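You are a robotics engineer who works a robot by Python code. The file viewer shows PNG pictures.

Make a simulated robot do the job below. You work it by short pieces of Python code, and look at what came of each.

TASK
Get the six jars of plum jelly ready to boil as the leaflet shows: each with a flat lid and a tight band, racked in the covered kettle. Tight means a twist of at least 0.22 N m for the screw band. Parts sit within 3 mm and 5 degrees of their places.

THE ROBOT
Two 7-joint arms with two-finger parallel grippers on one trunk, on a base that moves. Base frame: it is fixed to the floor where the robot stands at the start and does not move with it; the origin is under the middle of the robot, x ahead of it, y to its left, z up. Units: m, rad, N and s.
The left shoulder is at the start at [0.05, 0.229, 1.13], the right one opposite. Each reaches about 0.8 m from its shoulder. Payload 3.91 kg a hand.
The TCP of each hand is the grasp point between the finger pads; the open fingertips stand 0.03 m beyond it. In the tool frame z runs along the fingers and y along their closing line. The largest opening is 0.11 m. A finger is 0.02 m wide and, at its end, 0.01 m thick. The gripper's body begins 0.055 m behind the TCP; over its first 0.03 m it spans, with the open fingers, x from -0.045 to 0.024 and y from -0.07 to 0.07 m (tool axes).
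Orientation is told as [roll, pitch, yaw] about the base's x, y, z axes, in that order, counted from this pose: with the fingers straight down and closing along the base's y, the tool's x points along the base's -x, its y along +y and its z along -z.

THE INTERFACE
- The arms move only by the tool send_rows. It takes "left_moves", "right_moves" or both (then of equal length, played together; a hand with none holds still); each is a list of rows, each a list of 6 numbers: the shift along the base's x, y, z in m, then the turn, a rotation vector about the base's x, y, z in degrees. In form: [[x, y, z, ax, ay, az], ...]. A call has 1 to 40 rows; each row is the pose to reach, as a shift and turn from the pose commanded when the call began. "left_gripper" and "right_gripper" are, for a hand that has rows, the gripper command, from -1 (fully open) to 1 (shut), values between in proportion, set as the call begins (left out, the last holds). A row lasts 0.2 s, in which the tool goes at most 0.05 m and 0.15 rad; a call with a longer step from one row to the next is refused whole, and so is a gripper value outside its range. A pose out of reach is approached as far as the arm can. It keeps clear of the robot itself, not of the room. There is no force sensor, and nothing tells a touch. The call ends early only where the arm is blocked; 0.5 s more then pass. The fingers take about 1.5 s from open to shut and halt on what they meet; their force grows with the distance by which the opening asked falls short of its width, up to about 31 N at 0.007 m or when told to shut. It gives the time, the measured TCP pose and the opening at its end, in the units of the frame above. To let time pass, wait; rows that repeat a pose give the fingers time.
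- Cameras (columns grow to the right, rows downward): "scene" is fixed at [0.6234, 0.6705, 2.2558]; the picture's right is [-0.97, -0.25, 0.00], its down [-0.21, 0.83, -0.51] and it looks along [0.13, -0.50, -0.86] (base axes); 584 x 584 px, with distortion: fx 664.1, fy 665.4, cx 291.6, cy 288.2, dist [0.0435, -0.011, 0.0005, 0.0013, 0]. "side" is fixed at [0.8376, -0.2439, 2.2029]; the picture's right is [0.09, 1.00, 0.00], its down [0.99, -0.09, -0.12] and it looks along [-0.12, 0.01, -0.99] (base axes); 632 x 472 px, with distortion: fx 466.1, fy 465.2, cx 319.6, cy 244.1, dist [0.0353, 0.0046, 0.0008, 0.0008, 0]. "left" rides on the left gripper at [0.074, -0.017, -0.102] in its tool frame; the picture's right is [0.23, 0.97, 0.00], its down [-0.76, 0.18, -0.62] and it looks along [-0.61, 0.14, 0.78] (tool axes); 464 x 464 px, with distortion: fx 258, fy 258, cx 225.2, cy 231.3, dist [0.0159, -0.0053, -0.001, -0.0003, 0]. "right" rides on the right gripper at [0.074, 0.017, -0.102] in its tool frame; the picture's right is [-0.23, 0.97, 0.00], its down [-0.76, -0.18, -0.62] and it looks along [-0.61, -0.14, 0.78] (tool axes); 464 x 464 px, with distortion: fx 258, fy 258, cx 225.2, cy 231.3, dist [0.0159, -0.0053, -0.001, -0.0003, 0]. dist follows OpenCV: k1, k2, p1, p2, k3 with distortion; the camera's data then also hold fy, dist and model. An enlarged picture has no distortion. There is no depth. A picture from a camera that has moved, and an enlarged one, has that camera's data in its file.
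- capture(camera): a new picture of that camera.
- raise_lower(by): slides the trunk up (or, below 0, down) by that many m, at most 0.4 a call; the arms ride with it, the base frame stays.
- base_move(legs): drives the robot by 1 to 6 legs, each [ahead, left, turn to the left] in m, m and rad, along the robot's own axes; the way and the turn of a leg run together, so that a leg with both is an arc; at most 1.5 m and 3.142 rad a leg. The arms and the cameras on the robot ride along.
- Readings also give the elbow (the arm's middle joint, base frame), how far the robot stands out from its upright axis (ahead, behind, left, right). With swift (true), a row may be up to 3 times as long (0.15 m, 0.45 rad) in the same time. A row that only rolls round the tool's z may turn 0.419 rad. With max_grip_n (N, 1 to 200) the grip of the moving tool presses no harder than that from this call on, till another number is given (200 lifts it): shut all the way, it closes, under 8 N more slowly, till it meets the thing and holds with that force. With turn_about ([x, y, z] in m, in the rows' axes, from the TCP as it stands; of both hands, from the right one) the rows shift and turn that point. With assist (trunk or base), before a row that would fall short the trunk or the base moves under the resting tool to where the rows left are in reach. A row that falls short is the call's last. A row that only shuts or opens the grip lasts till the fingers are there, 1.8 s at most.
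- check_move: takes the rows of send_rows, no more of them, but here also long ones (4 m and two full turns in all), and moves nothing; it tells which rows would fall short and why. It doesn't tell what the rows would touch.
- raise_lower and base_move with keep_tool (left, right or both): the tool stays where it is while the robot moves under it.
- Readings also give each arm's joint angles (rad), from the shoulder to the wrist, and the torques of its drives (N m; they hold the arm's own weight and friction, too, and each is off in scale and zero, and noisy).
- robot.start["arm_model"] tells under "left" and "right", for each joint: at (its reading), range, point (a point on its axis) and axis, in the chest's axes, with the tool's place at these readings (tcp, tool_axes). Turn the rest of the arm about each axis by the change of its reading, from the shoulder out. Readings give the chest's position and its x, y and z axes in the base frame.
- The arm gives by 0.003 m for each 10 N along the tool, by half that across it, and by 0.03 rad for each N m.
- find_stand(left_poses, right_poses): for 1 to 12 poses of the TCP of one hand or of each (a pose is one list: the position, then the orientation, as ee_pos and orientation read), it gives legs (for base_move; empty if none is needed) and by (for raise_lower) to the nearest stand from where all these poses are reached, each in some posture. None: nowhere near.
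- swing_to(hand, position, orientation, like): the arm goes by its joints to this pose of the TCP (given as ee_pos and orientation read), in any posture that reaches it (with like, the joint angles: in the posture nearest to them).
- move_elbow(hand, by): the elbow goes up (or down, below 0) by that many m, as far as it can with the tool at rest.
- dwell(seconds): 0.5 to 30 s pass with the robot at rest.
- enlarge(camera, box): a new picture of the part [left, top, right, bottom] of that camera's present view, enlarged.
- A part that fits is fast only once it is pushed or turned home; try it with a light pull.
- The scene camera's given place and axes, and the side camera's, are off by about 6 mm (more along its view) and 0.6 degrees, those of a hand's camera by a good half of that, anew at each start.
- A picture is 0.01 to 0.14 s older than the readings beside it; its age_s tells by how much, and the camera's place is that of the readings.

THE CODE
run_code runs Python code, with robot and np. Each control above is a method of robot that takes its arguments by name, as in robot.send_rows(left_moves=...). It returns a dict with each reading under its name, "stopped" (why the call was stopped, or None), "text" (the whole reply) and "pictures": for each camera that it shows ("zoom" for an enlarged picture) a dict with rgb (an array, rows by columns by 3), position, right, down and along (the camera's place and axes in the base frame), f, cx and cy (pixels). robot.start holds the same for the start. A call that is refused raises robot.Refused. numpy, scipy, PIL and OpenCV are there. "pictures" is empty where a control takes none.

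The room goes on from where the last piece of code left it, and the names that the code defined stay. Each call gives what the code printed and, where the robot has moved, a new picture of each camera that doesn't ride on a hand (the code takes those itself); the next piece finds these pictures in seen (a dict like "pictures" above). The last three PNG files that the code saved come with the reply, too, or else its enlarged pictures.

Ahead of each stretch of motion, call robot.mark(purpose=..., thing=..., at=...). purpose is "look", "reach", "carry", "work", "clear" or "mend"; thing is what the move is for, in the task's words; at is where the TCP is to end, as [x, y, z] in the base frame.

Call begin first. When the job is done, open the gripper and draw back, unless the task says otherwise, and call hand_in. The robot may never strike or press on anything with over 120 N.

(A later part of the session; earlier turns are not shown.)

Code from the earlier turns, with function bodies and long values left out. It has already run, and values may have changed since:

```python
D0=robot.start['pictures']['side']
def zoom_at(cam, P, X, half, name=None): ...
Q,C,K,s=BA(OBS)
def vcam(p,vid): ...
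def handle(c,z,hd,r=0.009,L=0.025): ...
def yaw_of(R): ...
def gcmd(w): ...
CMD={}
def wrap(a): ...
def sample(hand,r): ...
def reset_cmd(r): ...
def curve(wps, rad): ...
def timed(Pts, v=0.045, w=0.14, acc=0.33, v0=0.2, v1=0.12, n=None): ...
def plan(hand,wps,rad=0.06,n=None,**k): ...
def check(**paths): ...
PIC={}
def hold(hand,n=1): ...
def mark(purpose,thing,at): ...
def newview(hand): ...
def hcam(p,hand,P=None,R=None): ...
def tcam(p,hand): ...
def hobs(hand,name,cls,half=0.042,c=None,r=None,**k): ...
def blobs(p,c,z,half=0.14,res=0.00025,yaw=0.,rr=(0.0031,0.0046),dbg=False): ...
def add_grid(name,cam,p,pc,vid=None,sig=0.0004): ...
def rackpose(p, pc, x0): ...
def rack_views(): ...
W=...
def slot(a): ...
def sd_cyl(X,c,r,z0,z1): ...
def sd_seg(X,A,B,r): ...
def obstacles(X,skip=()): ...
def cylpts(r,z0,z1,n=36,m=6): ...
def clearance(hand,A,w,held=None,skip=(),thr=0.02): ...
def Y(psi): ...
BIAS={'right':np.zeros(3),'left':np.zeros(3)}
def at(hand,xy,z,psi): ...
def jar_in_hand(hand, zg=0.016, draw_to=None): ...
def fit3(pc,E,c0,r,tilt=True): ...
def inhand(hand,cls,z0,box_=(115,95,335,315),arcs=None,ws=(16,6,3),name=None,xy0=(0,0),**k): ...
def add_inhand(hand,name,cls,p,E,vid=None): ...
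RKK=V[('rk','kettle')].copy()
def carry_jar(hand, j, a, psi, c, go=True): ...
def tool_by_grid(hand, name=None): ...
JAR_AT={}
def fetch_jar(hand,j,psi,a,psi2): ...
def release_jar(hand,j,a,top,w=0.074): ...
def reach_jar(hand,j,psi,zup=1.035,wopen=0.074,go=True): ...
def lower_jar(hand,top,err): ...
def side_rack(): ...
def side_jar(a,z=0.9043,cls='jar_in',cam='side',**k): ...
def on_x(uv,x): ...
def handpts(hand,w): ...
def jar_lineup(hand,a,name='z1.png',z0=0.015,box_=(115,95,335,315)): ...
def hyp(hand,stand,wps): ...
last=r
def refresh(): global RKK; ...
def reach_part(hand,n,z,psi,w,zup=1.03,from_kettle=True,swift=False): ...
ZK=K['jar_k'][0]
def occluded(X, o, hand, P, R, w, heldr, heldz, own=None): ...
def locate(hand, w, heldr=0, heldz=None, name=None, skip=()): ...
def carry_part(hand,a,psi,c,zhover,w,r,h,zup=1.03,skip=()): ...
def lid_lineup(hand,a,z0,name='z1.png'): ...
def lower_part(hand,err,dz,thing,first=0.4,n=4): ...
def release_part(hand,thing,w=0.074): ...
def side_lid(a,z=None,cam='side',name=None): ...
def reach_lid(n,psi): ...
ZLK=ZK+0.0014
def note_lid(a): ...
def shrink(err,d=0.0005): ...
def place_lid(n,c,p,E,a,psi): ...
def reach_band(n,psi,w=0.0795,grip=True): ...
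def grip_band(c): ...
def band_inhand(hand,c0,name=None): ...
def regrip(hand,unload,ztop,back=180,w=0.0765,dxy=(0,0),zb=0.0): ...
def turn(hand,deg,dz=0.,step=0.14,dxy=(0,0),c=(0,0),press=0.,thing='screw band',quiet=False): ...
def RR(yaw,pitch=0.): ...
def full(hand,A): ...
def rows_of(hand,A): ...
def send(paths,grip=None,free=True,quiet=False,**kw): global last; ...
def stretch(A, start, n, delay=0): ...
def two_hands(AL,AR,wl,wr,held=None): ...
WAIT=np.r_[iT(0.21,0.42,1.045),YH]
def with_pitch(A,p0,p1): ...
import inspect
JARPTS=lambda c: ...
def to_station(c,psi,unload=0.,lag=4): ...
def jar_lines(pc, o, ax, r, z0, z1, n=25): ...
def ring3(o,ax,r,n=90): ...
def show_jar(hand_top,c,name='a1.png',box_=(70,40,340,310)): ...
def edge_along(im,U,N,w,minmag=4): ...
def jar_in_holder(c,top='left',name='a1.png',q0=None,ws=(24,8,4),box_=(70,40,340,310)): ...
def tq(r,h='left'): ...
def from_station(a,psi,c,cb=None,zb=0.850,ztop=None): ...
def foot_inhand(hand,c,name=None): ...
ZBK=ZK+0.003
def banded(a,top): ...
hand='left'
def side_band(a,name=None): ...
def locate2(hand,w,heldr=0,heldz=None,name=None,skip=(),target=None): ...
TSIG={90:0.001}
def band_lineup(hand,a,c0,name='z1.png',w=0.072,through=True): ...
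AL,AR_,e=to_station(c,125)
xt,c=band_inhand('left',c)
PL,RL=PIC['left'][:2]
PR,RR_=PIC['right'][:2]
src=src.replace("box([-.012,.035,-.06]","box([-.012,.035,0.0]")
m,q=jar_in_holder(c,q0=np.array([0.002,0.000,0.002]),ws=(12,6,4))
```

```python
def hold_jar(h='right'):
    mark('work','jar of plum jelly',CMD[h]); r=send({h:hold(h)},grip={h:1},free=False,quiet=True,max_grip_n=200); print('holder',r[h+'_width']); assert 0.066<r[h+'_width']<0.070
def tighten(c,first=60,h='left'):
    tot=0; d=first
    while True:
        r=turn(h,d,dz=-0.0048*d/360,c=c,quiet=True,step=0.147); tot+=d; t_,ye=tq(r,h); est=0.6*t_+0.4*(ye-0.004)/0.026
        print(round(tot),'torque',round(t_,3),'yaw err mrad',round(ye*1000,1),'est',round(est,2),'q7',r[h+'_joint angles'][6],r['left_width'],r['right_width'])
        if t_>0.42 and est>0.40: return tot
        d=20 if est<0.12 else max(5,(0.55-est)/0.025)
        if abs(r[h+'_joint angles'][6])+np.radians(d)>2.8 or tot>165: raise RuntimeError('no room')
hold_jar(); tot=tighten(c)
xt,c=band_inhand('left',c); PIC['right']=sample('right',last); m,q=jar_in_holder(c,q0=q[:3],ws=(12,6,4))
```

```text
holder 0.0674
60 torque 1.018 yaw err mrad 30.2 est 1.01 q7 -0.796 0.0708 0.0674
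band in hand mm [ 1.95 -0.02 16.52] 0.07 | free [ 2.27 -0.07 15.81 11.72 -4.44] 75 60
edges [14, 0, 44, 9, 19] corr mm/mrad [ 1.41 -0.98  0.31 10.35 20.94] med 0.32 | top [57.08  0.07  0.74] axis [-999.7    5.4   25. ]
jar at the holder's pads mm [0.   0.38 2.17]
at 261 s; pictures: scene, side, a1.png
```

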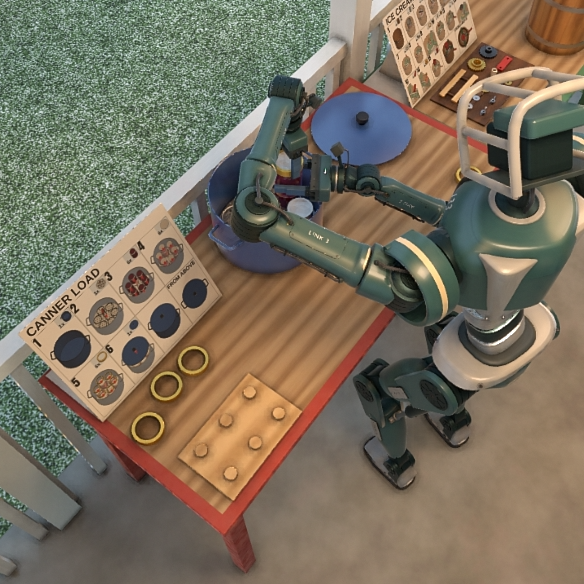

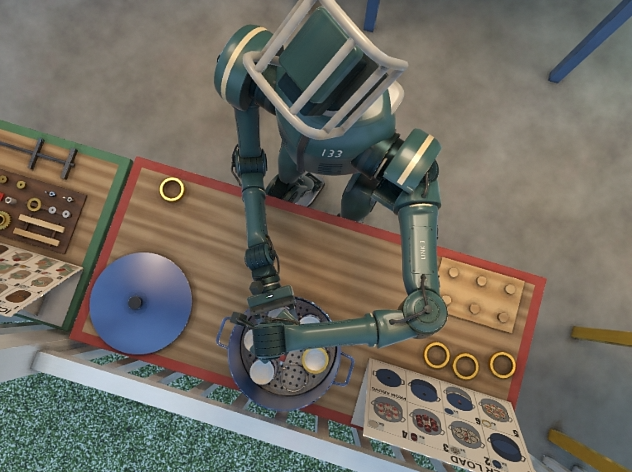

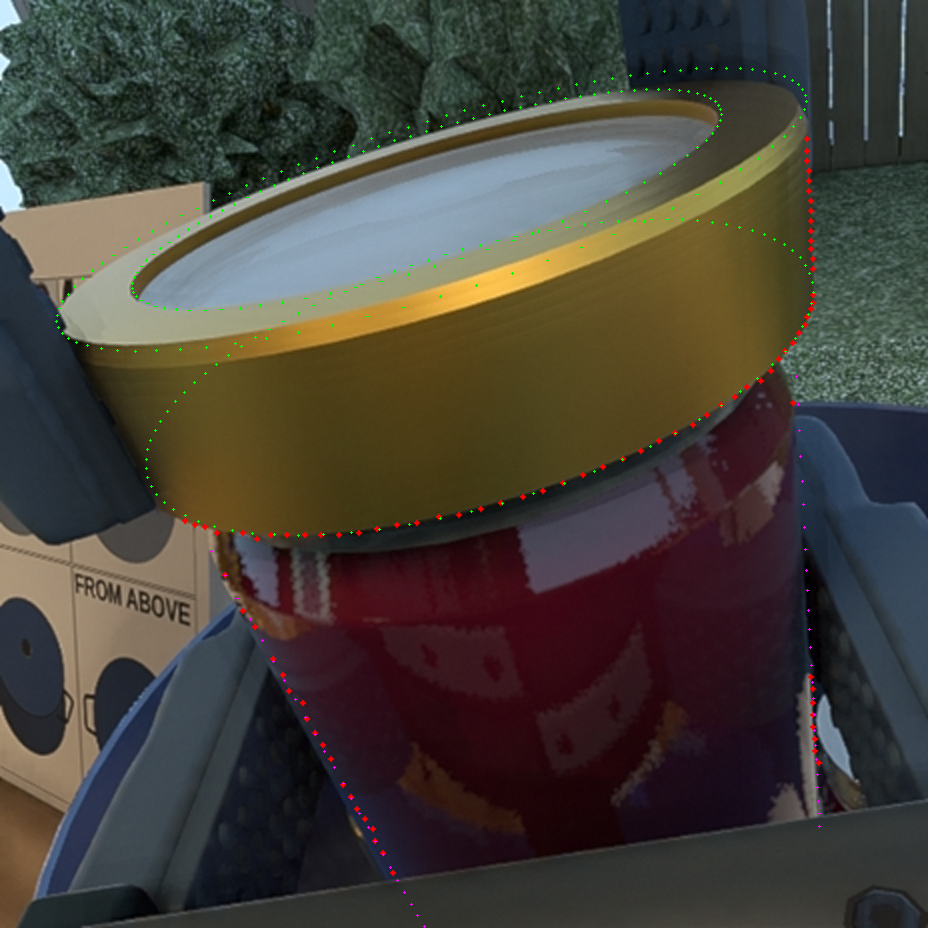

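```python
def room(a,w=0.0795,psis=range(0,181,10),c=(0,0,0.015),h='left'):
    out={}
    for psi in psis:
        R_=RR(Y(psi)); g=np.r_[slot(a)-(R_@np.r_[c[:2],0])[:2],ZBK+c[2]]; X=g+handpts(h,w)@R_.T
        out[psi]=round(1000*min(min(v.min() for v in obstacles(X+[0,0,dz],skip=(JAR_AT[a],)).values()) for dz in (0,0.015,0.03,0.045)),1)
    return out
print(room(30,c=c))
```

```text
{0: np.float64(3.0), 10: np.float64(2.4), 20: np.float64(4.8), 30: np.float64(5.5), 40: np.float64(0.2), 50: np.float64(-2.0), 60: np.float64(-1.4), 70: np.float64(-2.6), 80: np.float64(-2.0), 90: np.float64(0.3), 100: np.float64(-0.6), 110: np.float64(-0.5), 120: np.float64(0.8), 130: np.float64(0.2), 140: np.float64(0.7), 150: np.float64(-0.5), 160: np.float64(4.2), 170: np.float64(2.3), 180: np.float64(3.0)}
at 261 s; pictures: none, as the robot has not moved
```

```python
JL=0.1013; AIM=lambda a: slot(a)-0.5*(RKK[:2]-C['kettle'])
exec(inspect.getsource(from_station).replace('slot(a)','AIM(a)'))
def hover_jar(a,c,h='left',name='a1.png'):
    xt,c=band_inhand(h,c); fb=foot_inhand(h,c,'a2.png')
    P,R,offs=locate2(h,0.072,0.0364,[c[:2],c[2],c[2]+0.016,c[2]+0.05,c[2]+0.10],name,skip=(a,)); bot=P+R@fb; top=P+R@c
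    print('foot',bot,'off aim mm',np.round((bot[:2]-AIM(a))*1000,2),'off ring',np.round((bot[:2]-slot(a))*1000,2),'top off aim',np.round((top[:2]-AIM(a))*1000,2),'bias',np.round((P-CMD[h][:3])*1000,2)); return c,fb,bot,top
def put_back(a,psi,c):
    mark('clear','jar of plum jelly',WAIT); r=send({'right':hold('right')},grip={'right':gcmd(0.10)},free=False,quiet=True); print(r['right_width'],r['left_width']); assert r['right_width']>0.095 and r['left_width']>0.069
    PIC['left']=sample('left',r); xt,c=band_inhand('left',c); A,B,e=from_station(a,psi,c)
    mark('carry','jar of plum jelly',e); r=send({'left':A,'right':B})
    return hover_jar(a,c)
c,fb,bot,top=put_back(30,26,c)
```

```text
0.1005 0.0706
band in hand mm [ 2.01  0.09 16.53] 0.069 | free [ 2.34  0.06 15.82 11.43 -5.26] 75 60
delay 1 12 [0.0297 0.0234 0.0142] {('held', 'jar0'): (0.0144, 0.994), ('held', 'jar4'): (0.0181, 1.0), ('held', 'kettle'): (0.0198, 1.0), ('held', 'rack handle'): (0.0189, 0.969)}
every row is in reach
t=264.7 left n=12 cmd [ 1.0496 -0.3397  0.9686] 26.0 err mm/mrad [-0.2  0.5  0.1 -0.8] tilt [1.8 1.2] w 0.0706 q [1.588, 0.517, -1.751, 0.895, -1.452, 1.45, -2.019] tq [21.06, 1.14, 5.9, -0.19, 0.09, 0.01, 0.1] chest z 1.1935
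t=264.7 right n=12 cmd [ 0.6965 -0.4541  1.045 ] -145.0 err mm/mrad [-0.7 -0.6 -1.   0.7] tilt [ 3.  -1.1] w 0.1005 q [0.134, 0.557, -0.515, 2.267, -2.313, 0.452, -0.187] tq [6.66, 2.59, 2.27, 4.52, 0.1, -1.17, 0.0] chest z 1.1935
band in hand mm [ 2.25  0.09 16.03] 0.057 | free [ 2.44  0.05 15.6   7.86 -2.67] 75 60
foot in hand [  2.44   0.25 115.33] 68 0.065
locate {330: 97, 90: 109, 150: 6} holes 7 corr [-0.92  0.3  -0.26 -2.17  0.44  0.6 ] sd [0.18 0.2  0.24] res 0.076 {330: [-0.09, 0.19], 90: [0.12, -0.01], 150: [0.04, 0.01]}
foot [ 1.0459 -0.3388  0.8512] off aim mm [-1.45  0.93] off ring [-1.71  1.33] top off aim [-1.08  0.82] bias [-1.12  0.84 -0.11]
at 265 s; pictures: scene, side, a2.png, a1.png
```

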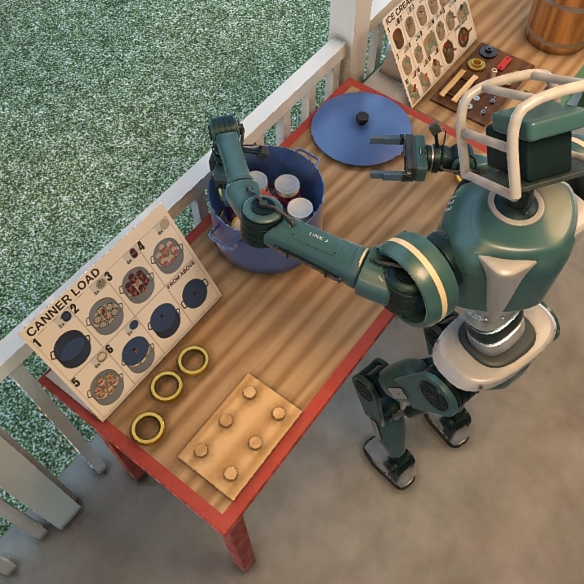

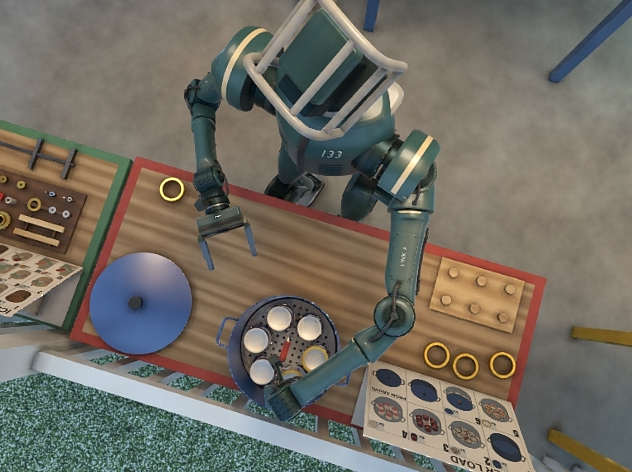

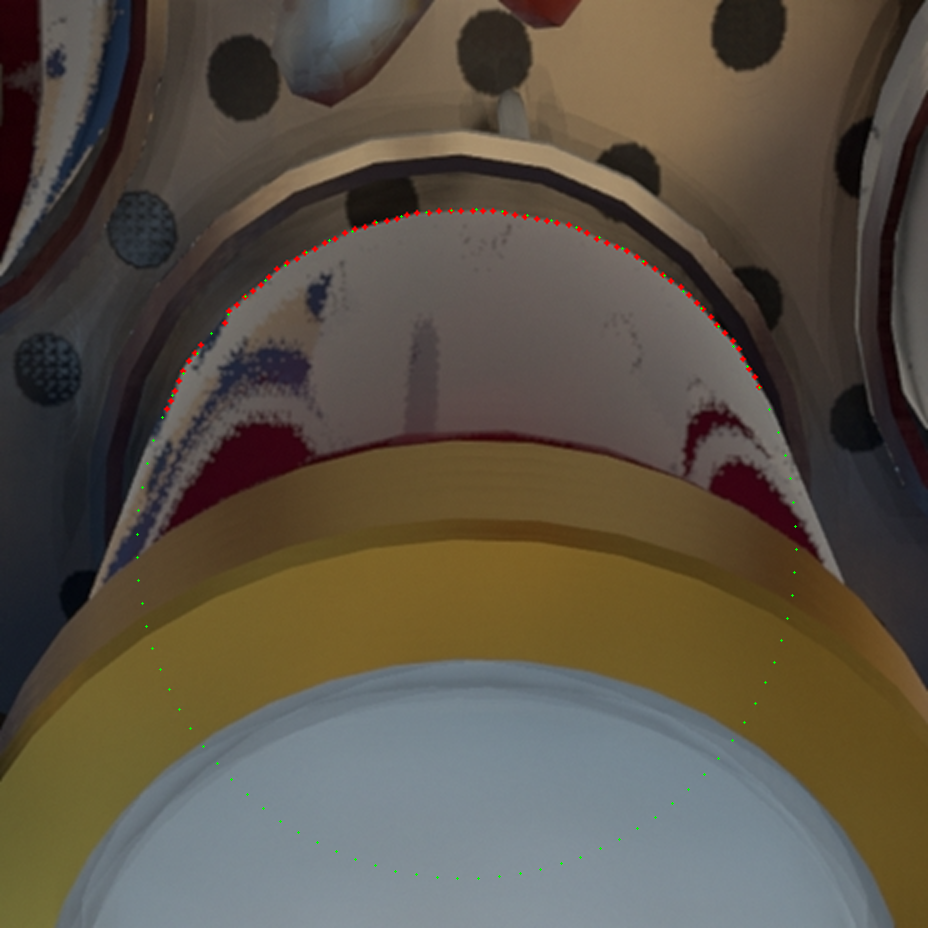

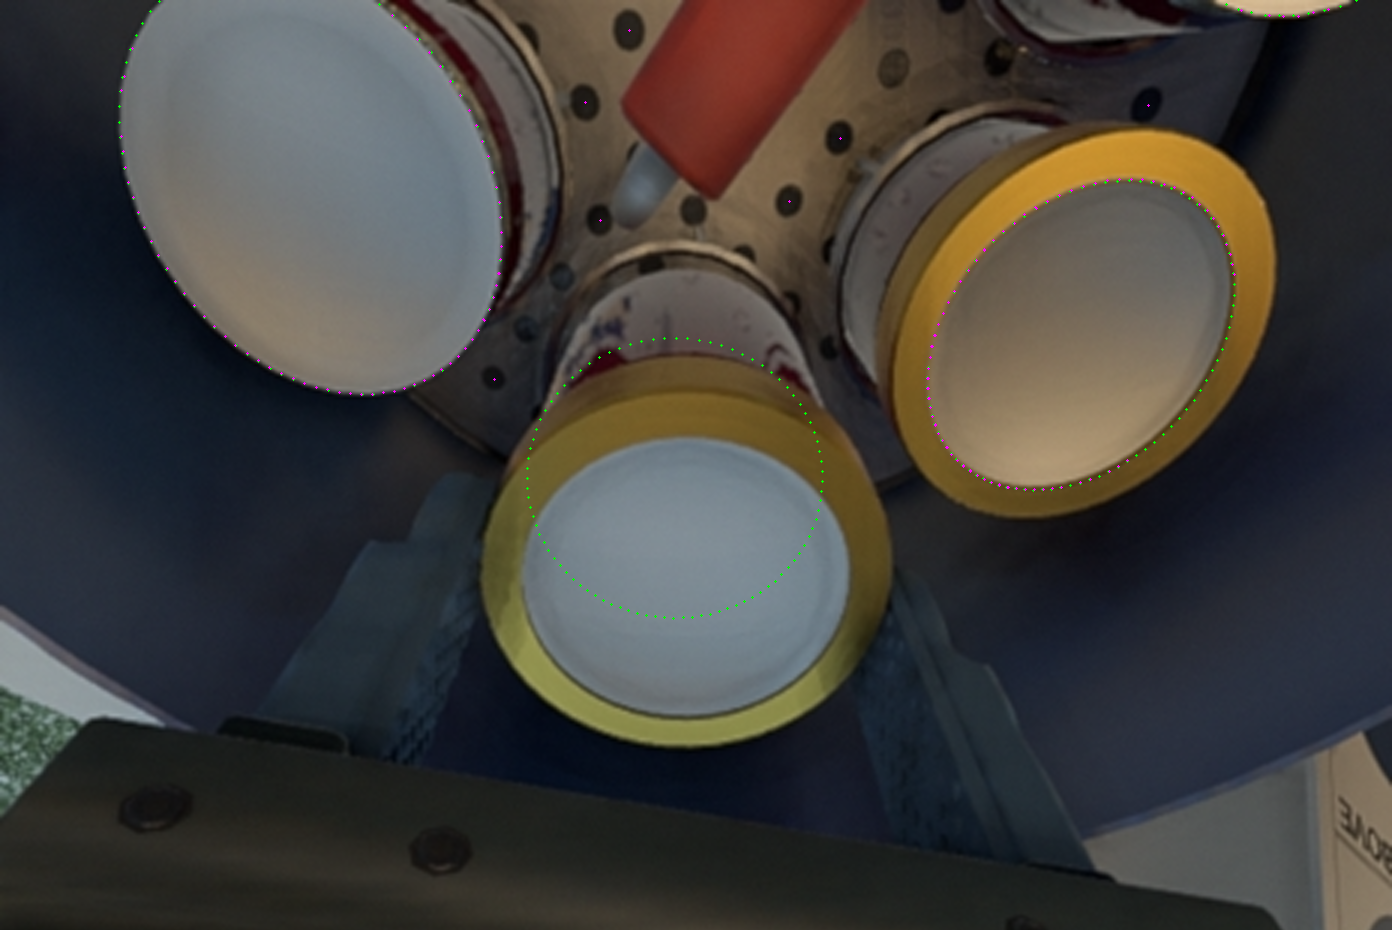

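```python
def set_down(a,c,bot,h='left',d=0.0006):
    lower_part(h,shrink(bot[:2]-AIM(a),d),0.8065-bot[2]-0.0008,'jar of plum jelly',first=0.3,n=6)
    xt,c=band_inhand(h,c); P,R,offs=locate2(h,0.072,0.0364,[c[:2],c[2],c[2]+0.016,c[2]+0.05,c[2]+0.10],'a1.png',skip=(a,)); top=P+R@c; foot=P+R@np.r_[fb[:2],c[2]+JL]
    print('top',top,'above rim',round((top[2]-ZK)*1000,2),'off ring',np.round((top[:2]-slot(a))*1000,2),'off aim',np.round((top[:2]-AIM(a))*1000,2),'foot off aim',np.round((foot[:2]-AIM(a))*1000,2)); return c,np.r_[foot[:2],top[2]]
c,top=set_down(30,c,bot)
```

```text
t=266.3 left n=6 cmd [ 1.0506 -0.3403  0.9231] 26.0 err mm/mrad [-0.8  1.1  0.3 -1.2] tilt [1.8 1. ] w 0.0706 q [1.51, 0.496, -1.758, 0.855, -1.47, 1.375, -2.035] tq [20.4, 1.01, 5.78, -0.18, 0.05, -0.03, 0.12] chest z 1.1935
band in hand mm [ 2.14  0.09 16.3 ] 0.071 | free [ 2.41  0.05 15.68 10.42 -4.32] 75 60
locate {330: 79, 90: 74} holes 7 corr [-1.1   0.18  0.48 -1.24  0.2   0.61] sd [0.18 0.16 0.23] res 0.059 {330: [-0.07, 0.08], 90: [0.17, 0.03]}
top [ 1.0465 -0.3391  0.9076] above rim 2.78 off ring [-1.1   1.04] off aim [-0.83  0.65] foot off aim [-1.27  0.85]
at 266 s; pictures: scene, side, a1.png
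```

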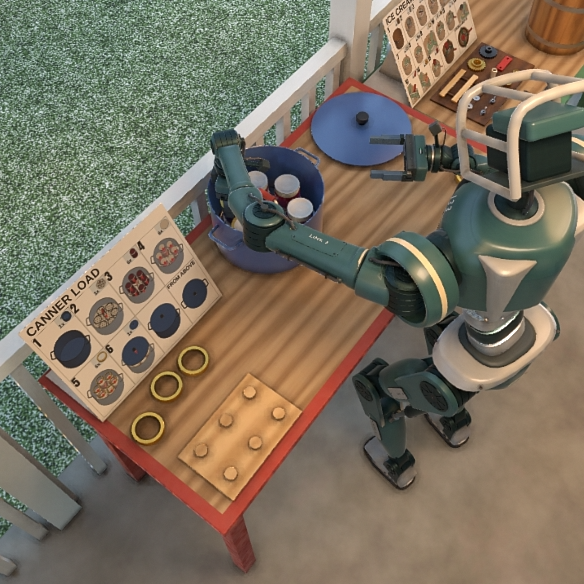

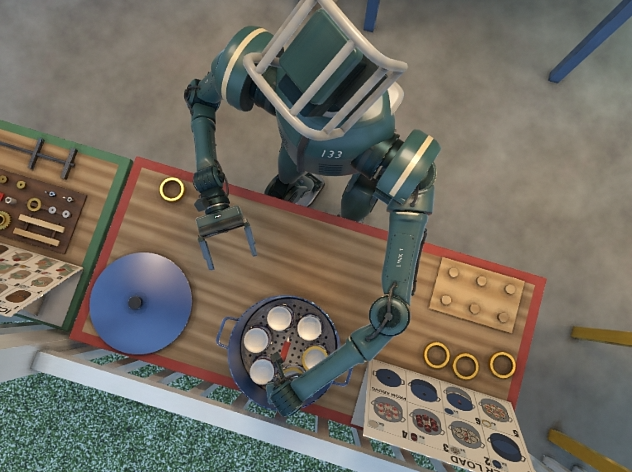

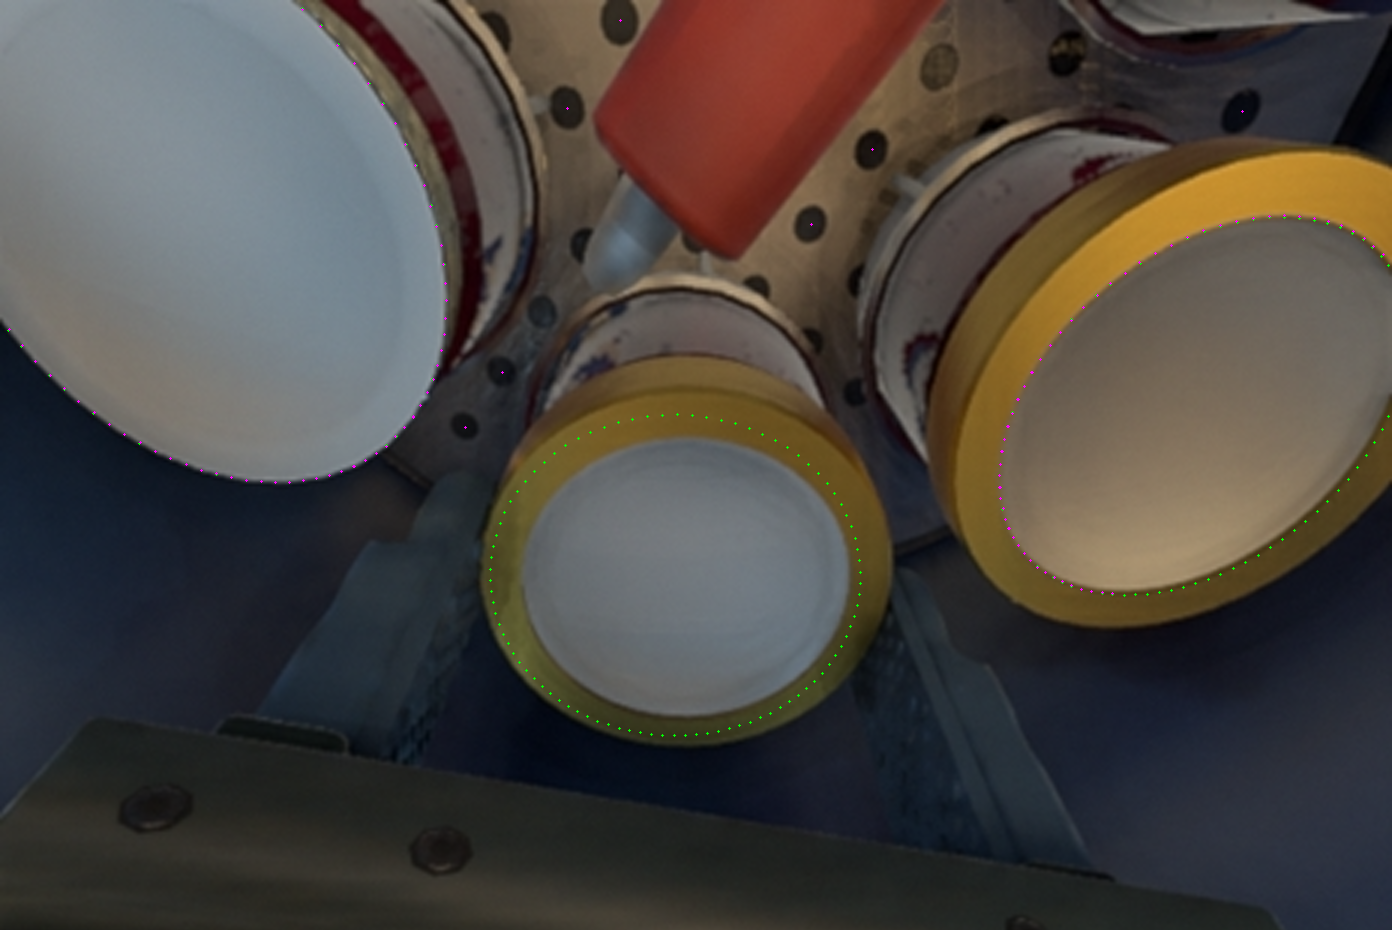

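```python
banded(30,top); TSIG[30]=0.0007
release_part(hand,'jar of plum jelly',0.0785); print(last['left_width'])
c,p,E=reach_band('band2',135,grip=False)
side_rack(); side_band(90); cc=side_band(30); side_lid(150); side_lid(330); zoom_at('side',D0,np.r_[C['kettle'],0.9],0.16,'a1.png')
```

```text
0.0788
21 {('hand', 'kettle'): (0.0176, 0.923), ('hand', 'jar4'): (0.0082, 0.923), ('hand', 'jar0'): (0.0093, 0.923), ('hand', 'jar1'): (0.0019, 0.932), ('hand', 'band1'): (0.0136, 0.838), ('hand', 'band2'): (0.0031, 0.831), ('hand', 'table'): (0.002, 0.831)} every row is in reach
t=272.3 left n=21 cmd [1.0287 0.0764 0.8306] 135.0 err mm/mrad [-0.6 -0.  -0.8 -0.8] tilt [-2.9  2. ] w 0.0788 q [1.382, 1.52, -1.957, 1.442, -1.494, 1.002, -0.586] tq [6.56, 3.43, 5.24, -0.61, -0.09, -0.05, 0.13] chest z 1.1942
band_in in hand: level fit mm [-0.87  0.19 15.48] 0.025 | free fit [-0.94  0.23 15.64 -3.34 -3.09] 0.019 116
rack moved mm/mrad [ 0.02 -0.11 -2.35] 25
band on 90 [ 0.9961 -0.2729  0.9078] 120 [1.     0.0001] off ring mm [-0.25 -1.96] off stored [ 0.1  -0.01]
band on 30 [ 1.0458 -0.3395  0.9078] 120 [1.     0.0001] off ring mm [-1.83  0.61] off stored [-0.29 -0.63]
lid on 150 side [ 0.911  -0.2801  0.9068] 120 [1.     0.0001] off its jar mm [0.23 0.08]
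lid on 330 side [ 1.0137 -0.4185  0.9068] 118 [1.     0.0001] off its jar mm [0.1  0.36]
at 272 s; pictures: scene, side, z1.png, a1.png
```

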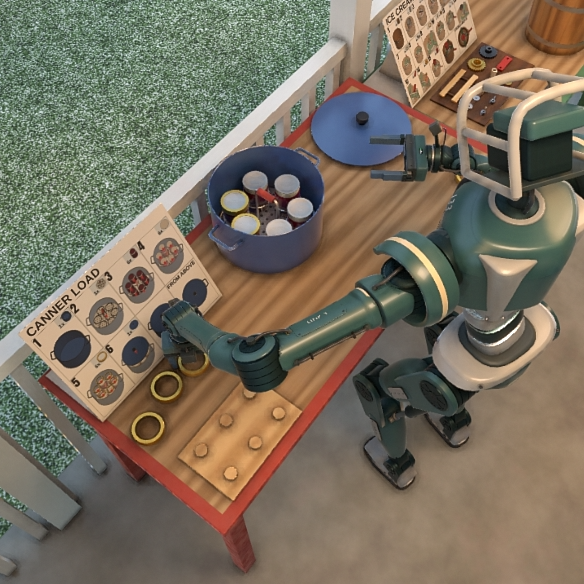

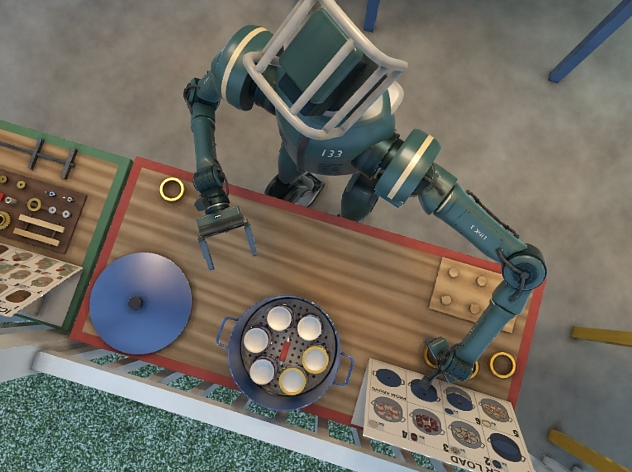

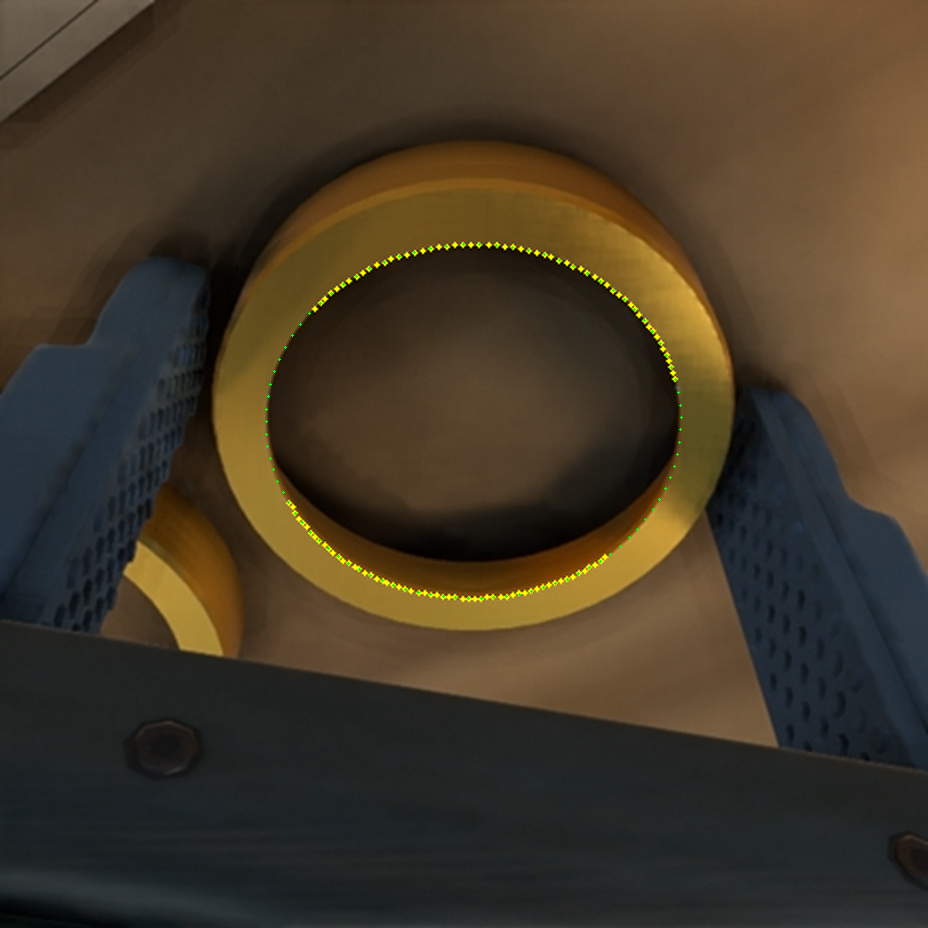

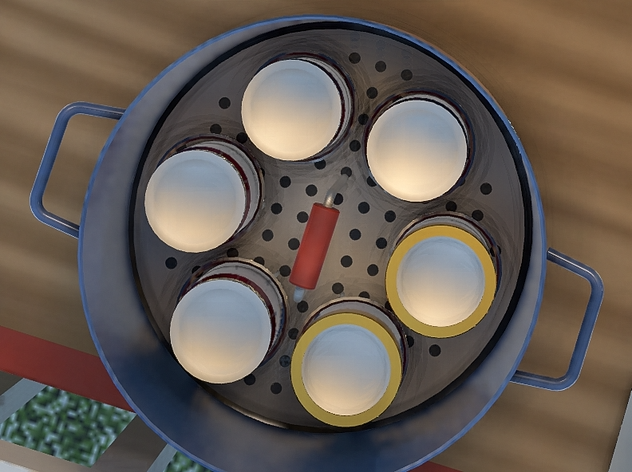

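```python
banded(30,cc); TSIG[30]=0.0005
c=grip_band(c); W['bands'].pop('band2')
A,e=carry_part(hand,150,276,c,ZLK+0.0205,0.072,0.0362,0.016); A=np.vstack([A,A[-1:]]); th=two_hands(A,hold('right'),0.072,0.10); print(th); assert th[0]>0.03
mark('carry','screw band',e); send({hand:A})
top,err,c=band_lineup(hand,150,c)
```

```text
width 0.0719
band_in in hand: level fit mm [-0.86  0.04 15.49] 0.025 | free fit [-0.95  0.09 15.67 -3.87 -3.33] 0.021 116
23 {('hand', 'table'): (0.002, 0.831), ('hand', 'band1'): (0.0149, 0.831), ('hand', 'kettle'): (0.0088, 0.942), ('hand', 'jar2b'): (0.0062, 0.942), ('hand', 'jar0'): (0.0037, 0.942), ('held', 'table'): (0.0005, 0.831), ('held', 'band1'): (0.0145, 0.839), ('held', 'rack handle'): (0.02, 0.942), ('held', 'jar2b'): (0.0046, 0.942), ('held', 'jar0'): (0.0126, 0.942), ('held', 'kettle'): (0.0194, 1.004), ('held', 'jar5'): (0.0191, 0.942)} every row is in reach
[0.1718 0.1251]
t=278.9 left n=24 cmd [ 0.9113 -0.2794  0.9422] 276.0 err mm/mrad [-1.7  0.1 -0.6 -2.8] tilt [-2.  -0.7] w 0.0719 q [1.536, 0.86, -1.719, 1.747, -1.627, 1.401, 2.868] tq [13.87, 0.84, 6.64, 0.62, 0.06, 0.06, 0.16] chest z 1.1948
band in hand mm [-0.71  0.05 15.51] 0.045 | free [-0.63  0.05 15.35  1.94 -4.91] 75 60
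locate {150: 41, 30: 25, 90: 78, 210: 4} holes 3 corr [-0.2   0.55  0.49  0.23  0.16  0.45] sd [0.2  0.28 0.3 ] res 0.065 {30: [-0.51, 0.36], 90: [-0.43, -0.19], 210: [0.0, 0.09], 150: [0.13, -0.08]}
band top [ 0.9092 -0.2794  0.9266] above rim mm 21.76 off mm [-1.75  0.86] bias [-1.94  0.7  -0.12]
at 279 s; pictures: scene, side, z1.png
```

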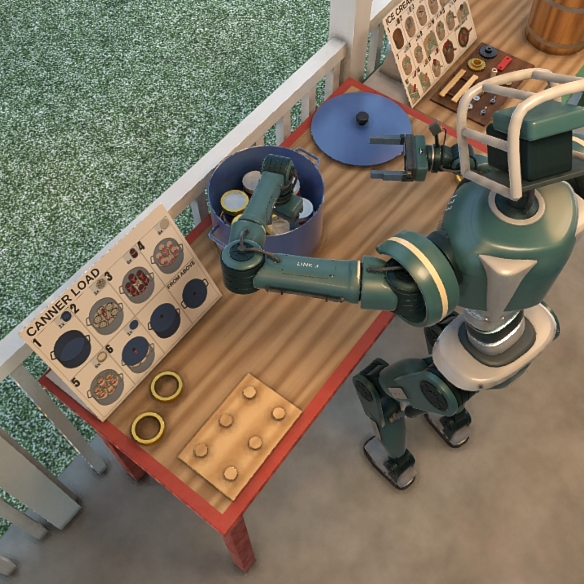

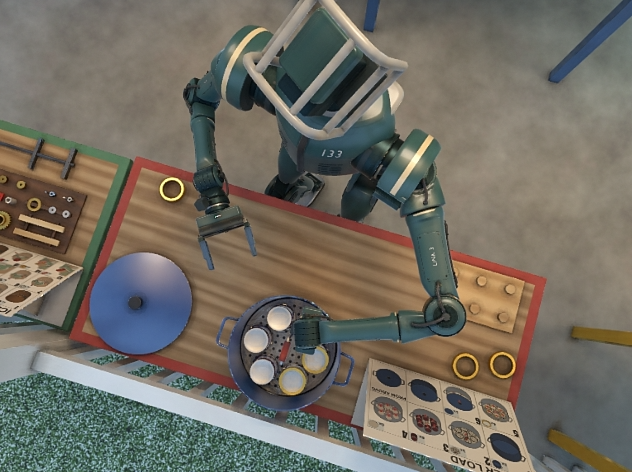

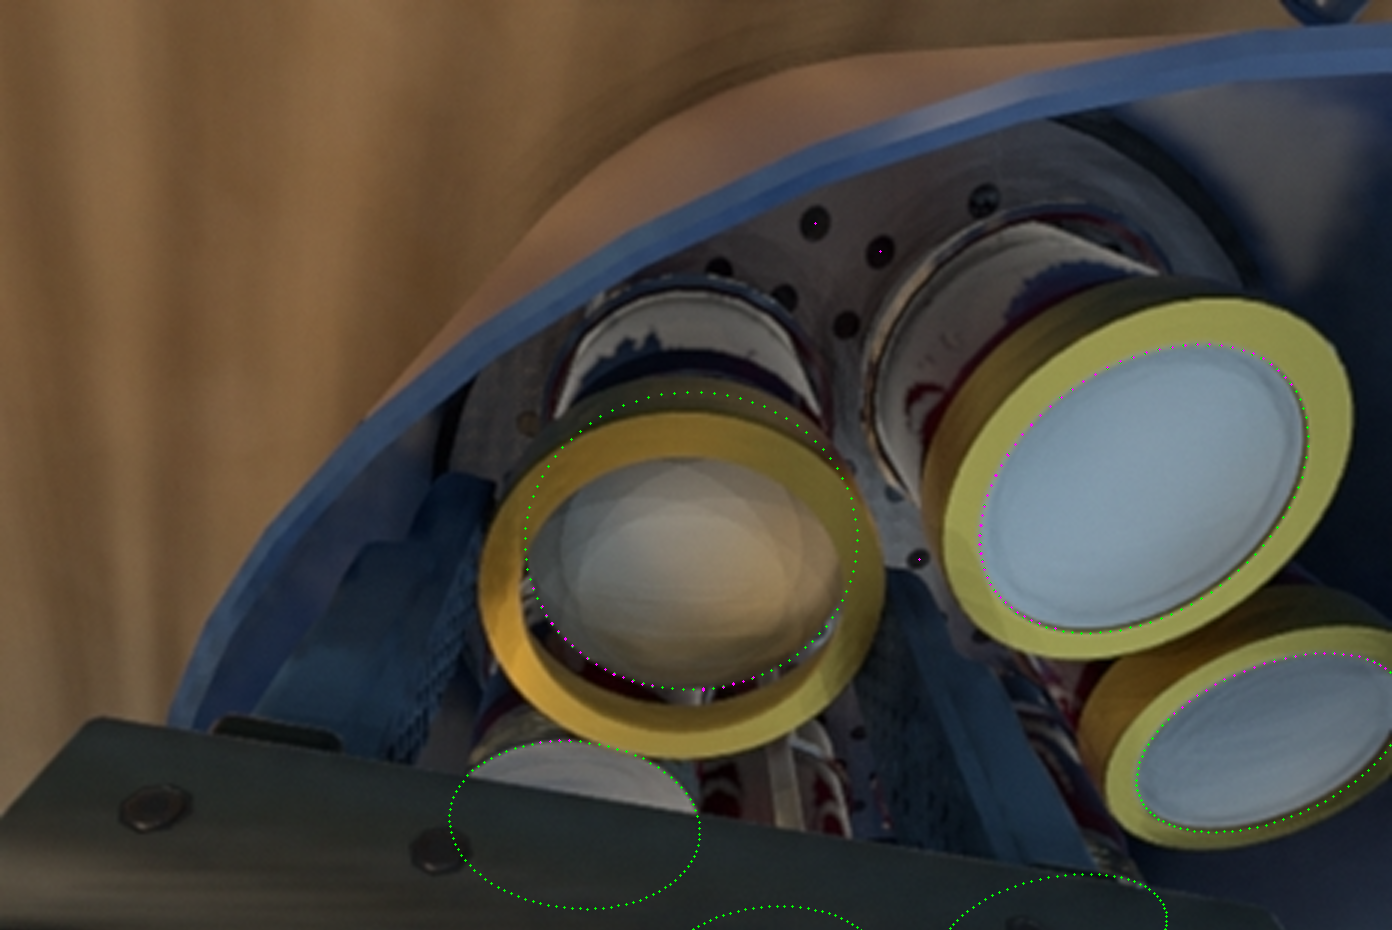

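```python
def band_on(a,top,err,c,h='left'):
    if np.linalg.norm(err)>0.0009:
        lower_part(h,shrink(err,0.0008),-(top[2]-ZLK-0.0175),'screw band',first=0.6,n=3); top,err,c=band_lineup(h,a,c,name=None)
    assert np.linalg.norm(err)<0.0014
    lower_part(h,shrink(err,0.0005),-(top[2]-ZK-0.0085)-0.0015,'screw band',first=0.3,n=4)
    return band_lineup(h,a,c,through=False)
top,err,c=band_on(150,top,err,c)
```

```text
t=279.8 left n=3 cmd [ 0.9123 -0.2799  0.9394] 276.0 err mm/mrad [-0.4  0.4  0.4 -3.1] tilt [-2.1 -0.4] w 0.0719 q [1.531, 0.857, -1.719, 1.735, -1.628, 1.396, 2.859] tq [13.44, 1.25, 6.68, 0.22, 0.04, -0.01, 0.05] chest z 1.1948
band in hand mm [-0.67  0.04 15.38] 0.051 | free [-0.68  0.07 15.43 -0.96 -6.4 ] 75 60
locate {150: 22, 30: 24, 90: 78, 210: 11} holes 3 corr [-0.07  0.19 -0.23 -0.14  0.26  0.31] sd [0.2  0.3  0.29] res 0.055 {30: [-0.38, 0.26], 90: [-0.4, -0.23], 210: [0.05, 0.04], 150: [0.04, -0.0]}
band top [ 0.9116 -0.28    0.9242] above rim mm 19.32 off mm [0.79 0.21] bias [-0.51  0.59  0.17]
t=281.0 left n=4 cmd [ 0.912  -0.2799  0.927 ] 276.0 err mm/mrad [-0.7  0.9  0.9 -3.1] tilt [-1.7 -3.1] w 0.0719 q [1.51, 0.853, -1.728, 1.73, -1.648, 1.375, 2.862] tq [12.55, 0.96, 5.86, 0.85, 0.21, 0.12, 0.13] chest z 1.1949
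band in hand mm [-0.84  0.01 15.35] 0.05 | free [-0.79  0.02 15.26  1.34 -4.92] 75 60
locate {30: 12, 90: 69} holes 3 corr [ 0.46  0.21 -0.22  0.19 -0.16  0.2 ] sd [0.37 0.35 0.36] res 0.038 {30: [-0.18, 0.47], 90: [-0.11, -0.1]}
band top [ 0.9116 -0.2797  0.9123] above rim mm 7.49 off mm [0.77 0.49] bias [-0.23  1.1   0.64]
at 281 s; pictures: scene, side, z1.png
```

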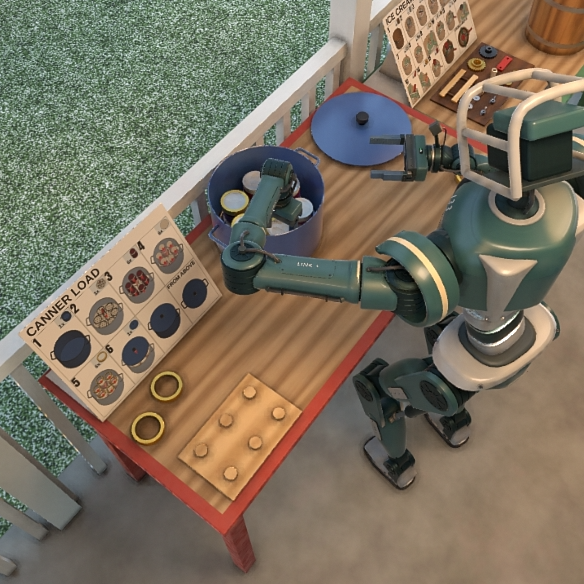

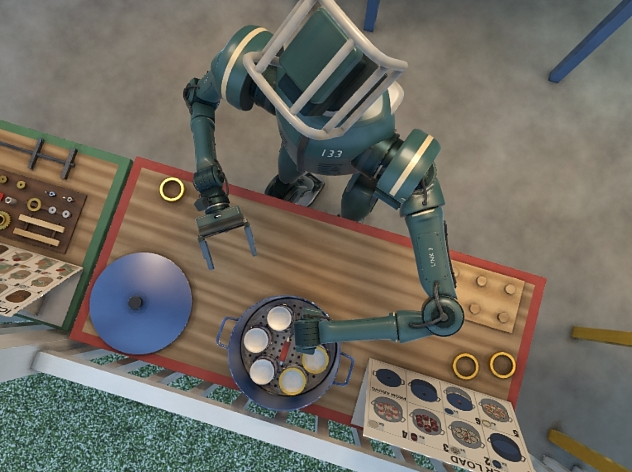

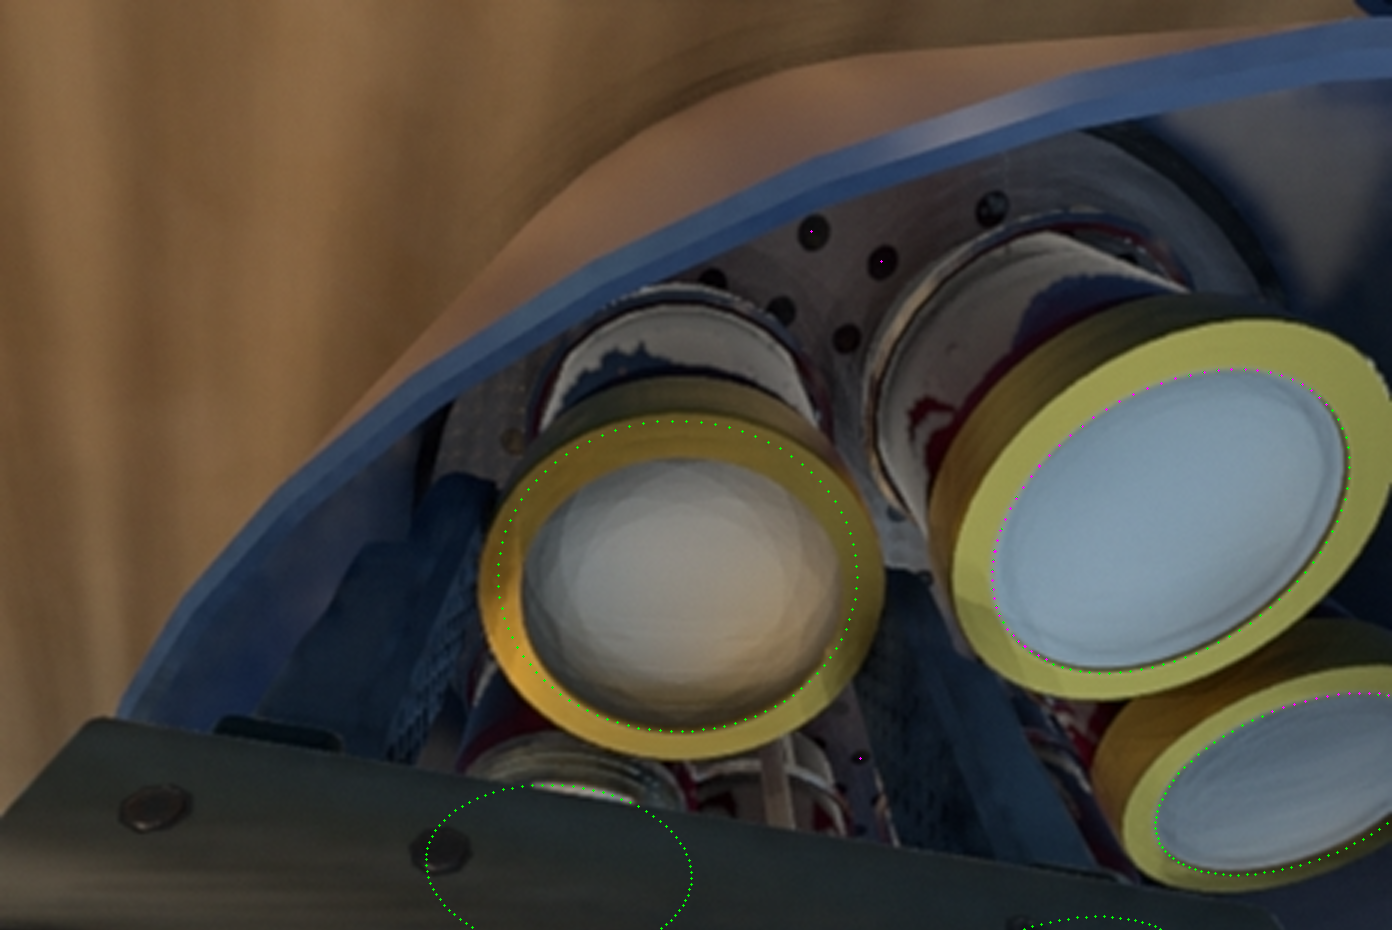

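```python
TSRC=inspect.getsource(turn).replace("[dxy[0]*t,dxy[1]*t,","[dxy[0]*k,dxy[1]*k,"); exec(TSRC)
r=turn(hand,322,dz=-0.0043,c=c,press=0.003,step=0.147,dxy=-0.6*err); print(tq(r))
top,err,c=band_lineup(hand,150,c,through=False)
```

```text
t=289.4 left n=40 cmd [ 0.911  -0.2803  0.9197] -46.0 err mm/mrad [-0.6 -1.5  3.7  3.8] tilt [-0.8 -5. ] w 0.0719 q [1.553, 0.834, -1.81, 1.719, -1.625, 1.325, -2.747] tq [9.94, -0.1, 4.08, 0.35, -0.01, -0.27, -0.03] chest z 1.1972
(0.148, np.float64(0.003508071805616739))
band in hand mm [-0.85  0.01 15.47] 0.041 | free [-0.8   0.   15.36  1.68 -2.01] 75 60
locate {90: 18} holes 1 corr [-0.22  0.98  0.17  0.21  0.21  0.2 ] sd [0.64 0.46 0.71] res 0.034 {90: [-0.19, -0.05]}
band top [ 0.9106 -0.2816  0.9081] above rim mm 3.3 off mm [-0.24 -1.45] bias [-0.81 -0.55  3.86]
at 289 s; pictures: scene, side, z1.png
```

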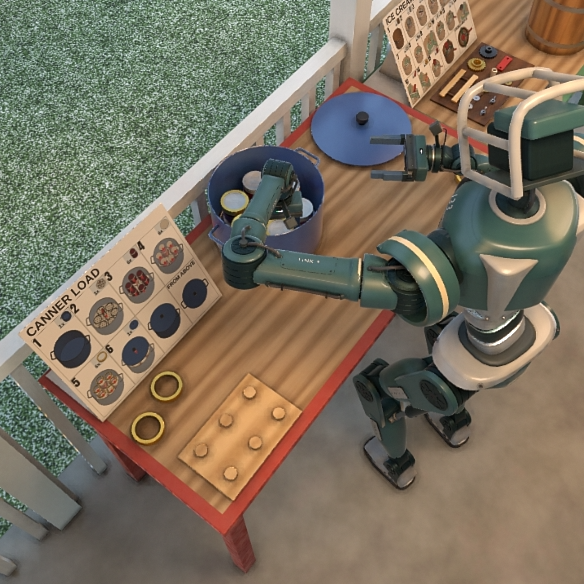

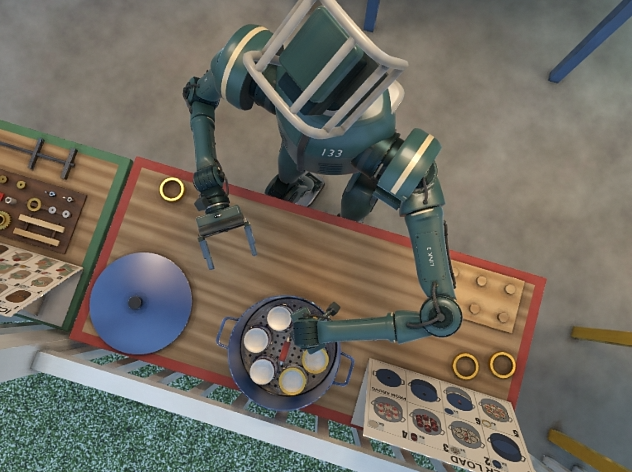

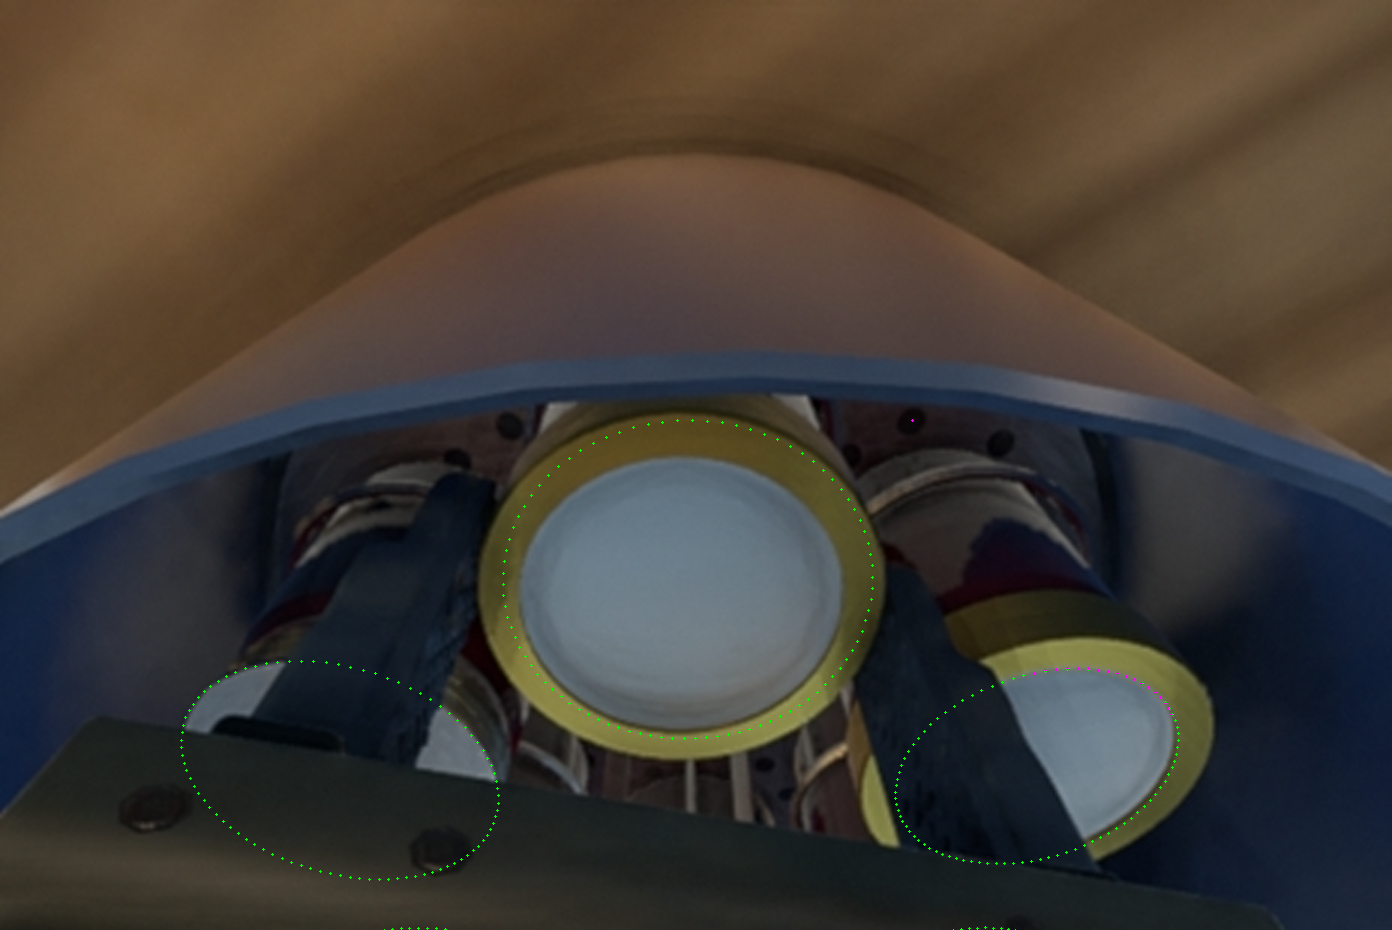

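```python
def lift_jar(a,c,psi=125):
    W['jars'].pop(JAR_AT[a],None); AL,AR_,e=to_station(c,psi)
    th=two_hands(AL,AR_,0.072,0.10,('left',JARPTS(c))); print(len(AL),th,clearance('left',AL,0.072,JARPTS(c))); ck=check(left=AL,right=AR_); assert 'every row' in ck and th[0]>0.012 and th[2]>0.012,ck
    mark('carry','jar of plum jelly',e); r=send({'left':AL,'right':AR_})
    xt,c=band_inhand('left',c); m,q=jar_in_holder(c,q0=np.array([0.0015,0.000,0.002]),ws=(16,6,4)); return c,m,q
c,m,q=lift_jar(150,c)
```

```text
25 [0.0192 0.0231 0.015 ] {('hand', 'kettle'): (0.0125, 0.92), ('hand', 'jar0'): (0.0019, 0.92), ('held', 'table'): (0.0032, 0.92), ('held', 'rack handle'): (0.0183, 0.95), ('held', 'jar5'): (0.0165, 0.92), ('held', 'jar0'): (0.0129, 0.928)}
t=295.5 left n=30 cmd [ 0.9046 -0.3469  1.107 ] 125.0 err mm/mrad [-0.5  0.5 -0.2 -3.1] tilt [0.4 1.9] w 0.0719 q [1.944, 0.616, -1.801, 1.51, -1.267, 1.583, 0.197] tq [17.13, -0.03, 7.77, -2.09, 0.01, -0.03, 0.1] chest z 1.1957
t=295.5 right n=30 cmd [ 0.9041 -0.3451  1.036 ] -145.0 err mm/mrad [ 0.7 -2.4 -1.8  4.3] tilt [ 3.5 -1.5] w 0.1005 q [0.445, -0.143, -0.724, 1.585, -2.677, 0.443, -0.229] tq [10.01, -7.55, 1.11, 5.37, 0.11, -1.2, -0.04] chest z 1.1957
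band in hand mm [-0.93  0.06 15.72] 0.057 | free [-0.74  0.01 15.32  6.73 -1.79] 75 60
edges [13, 0, 22, 18, 17] corr mm/mrad [ 1.18  1.45  0.59 -4.82 35.22] med 0.33 | top [58.06 -0.82  0.18] axis [-999.5   -2.5   31.2]
jar at the holder's pads mm [ 0.   -0.97  1.99]
at 296 s; pictures: scene, side, a1.png
```

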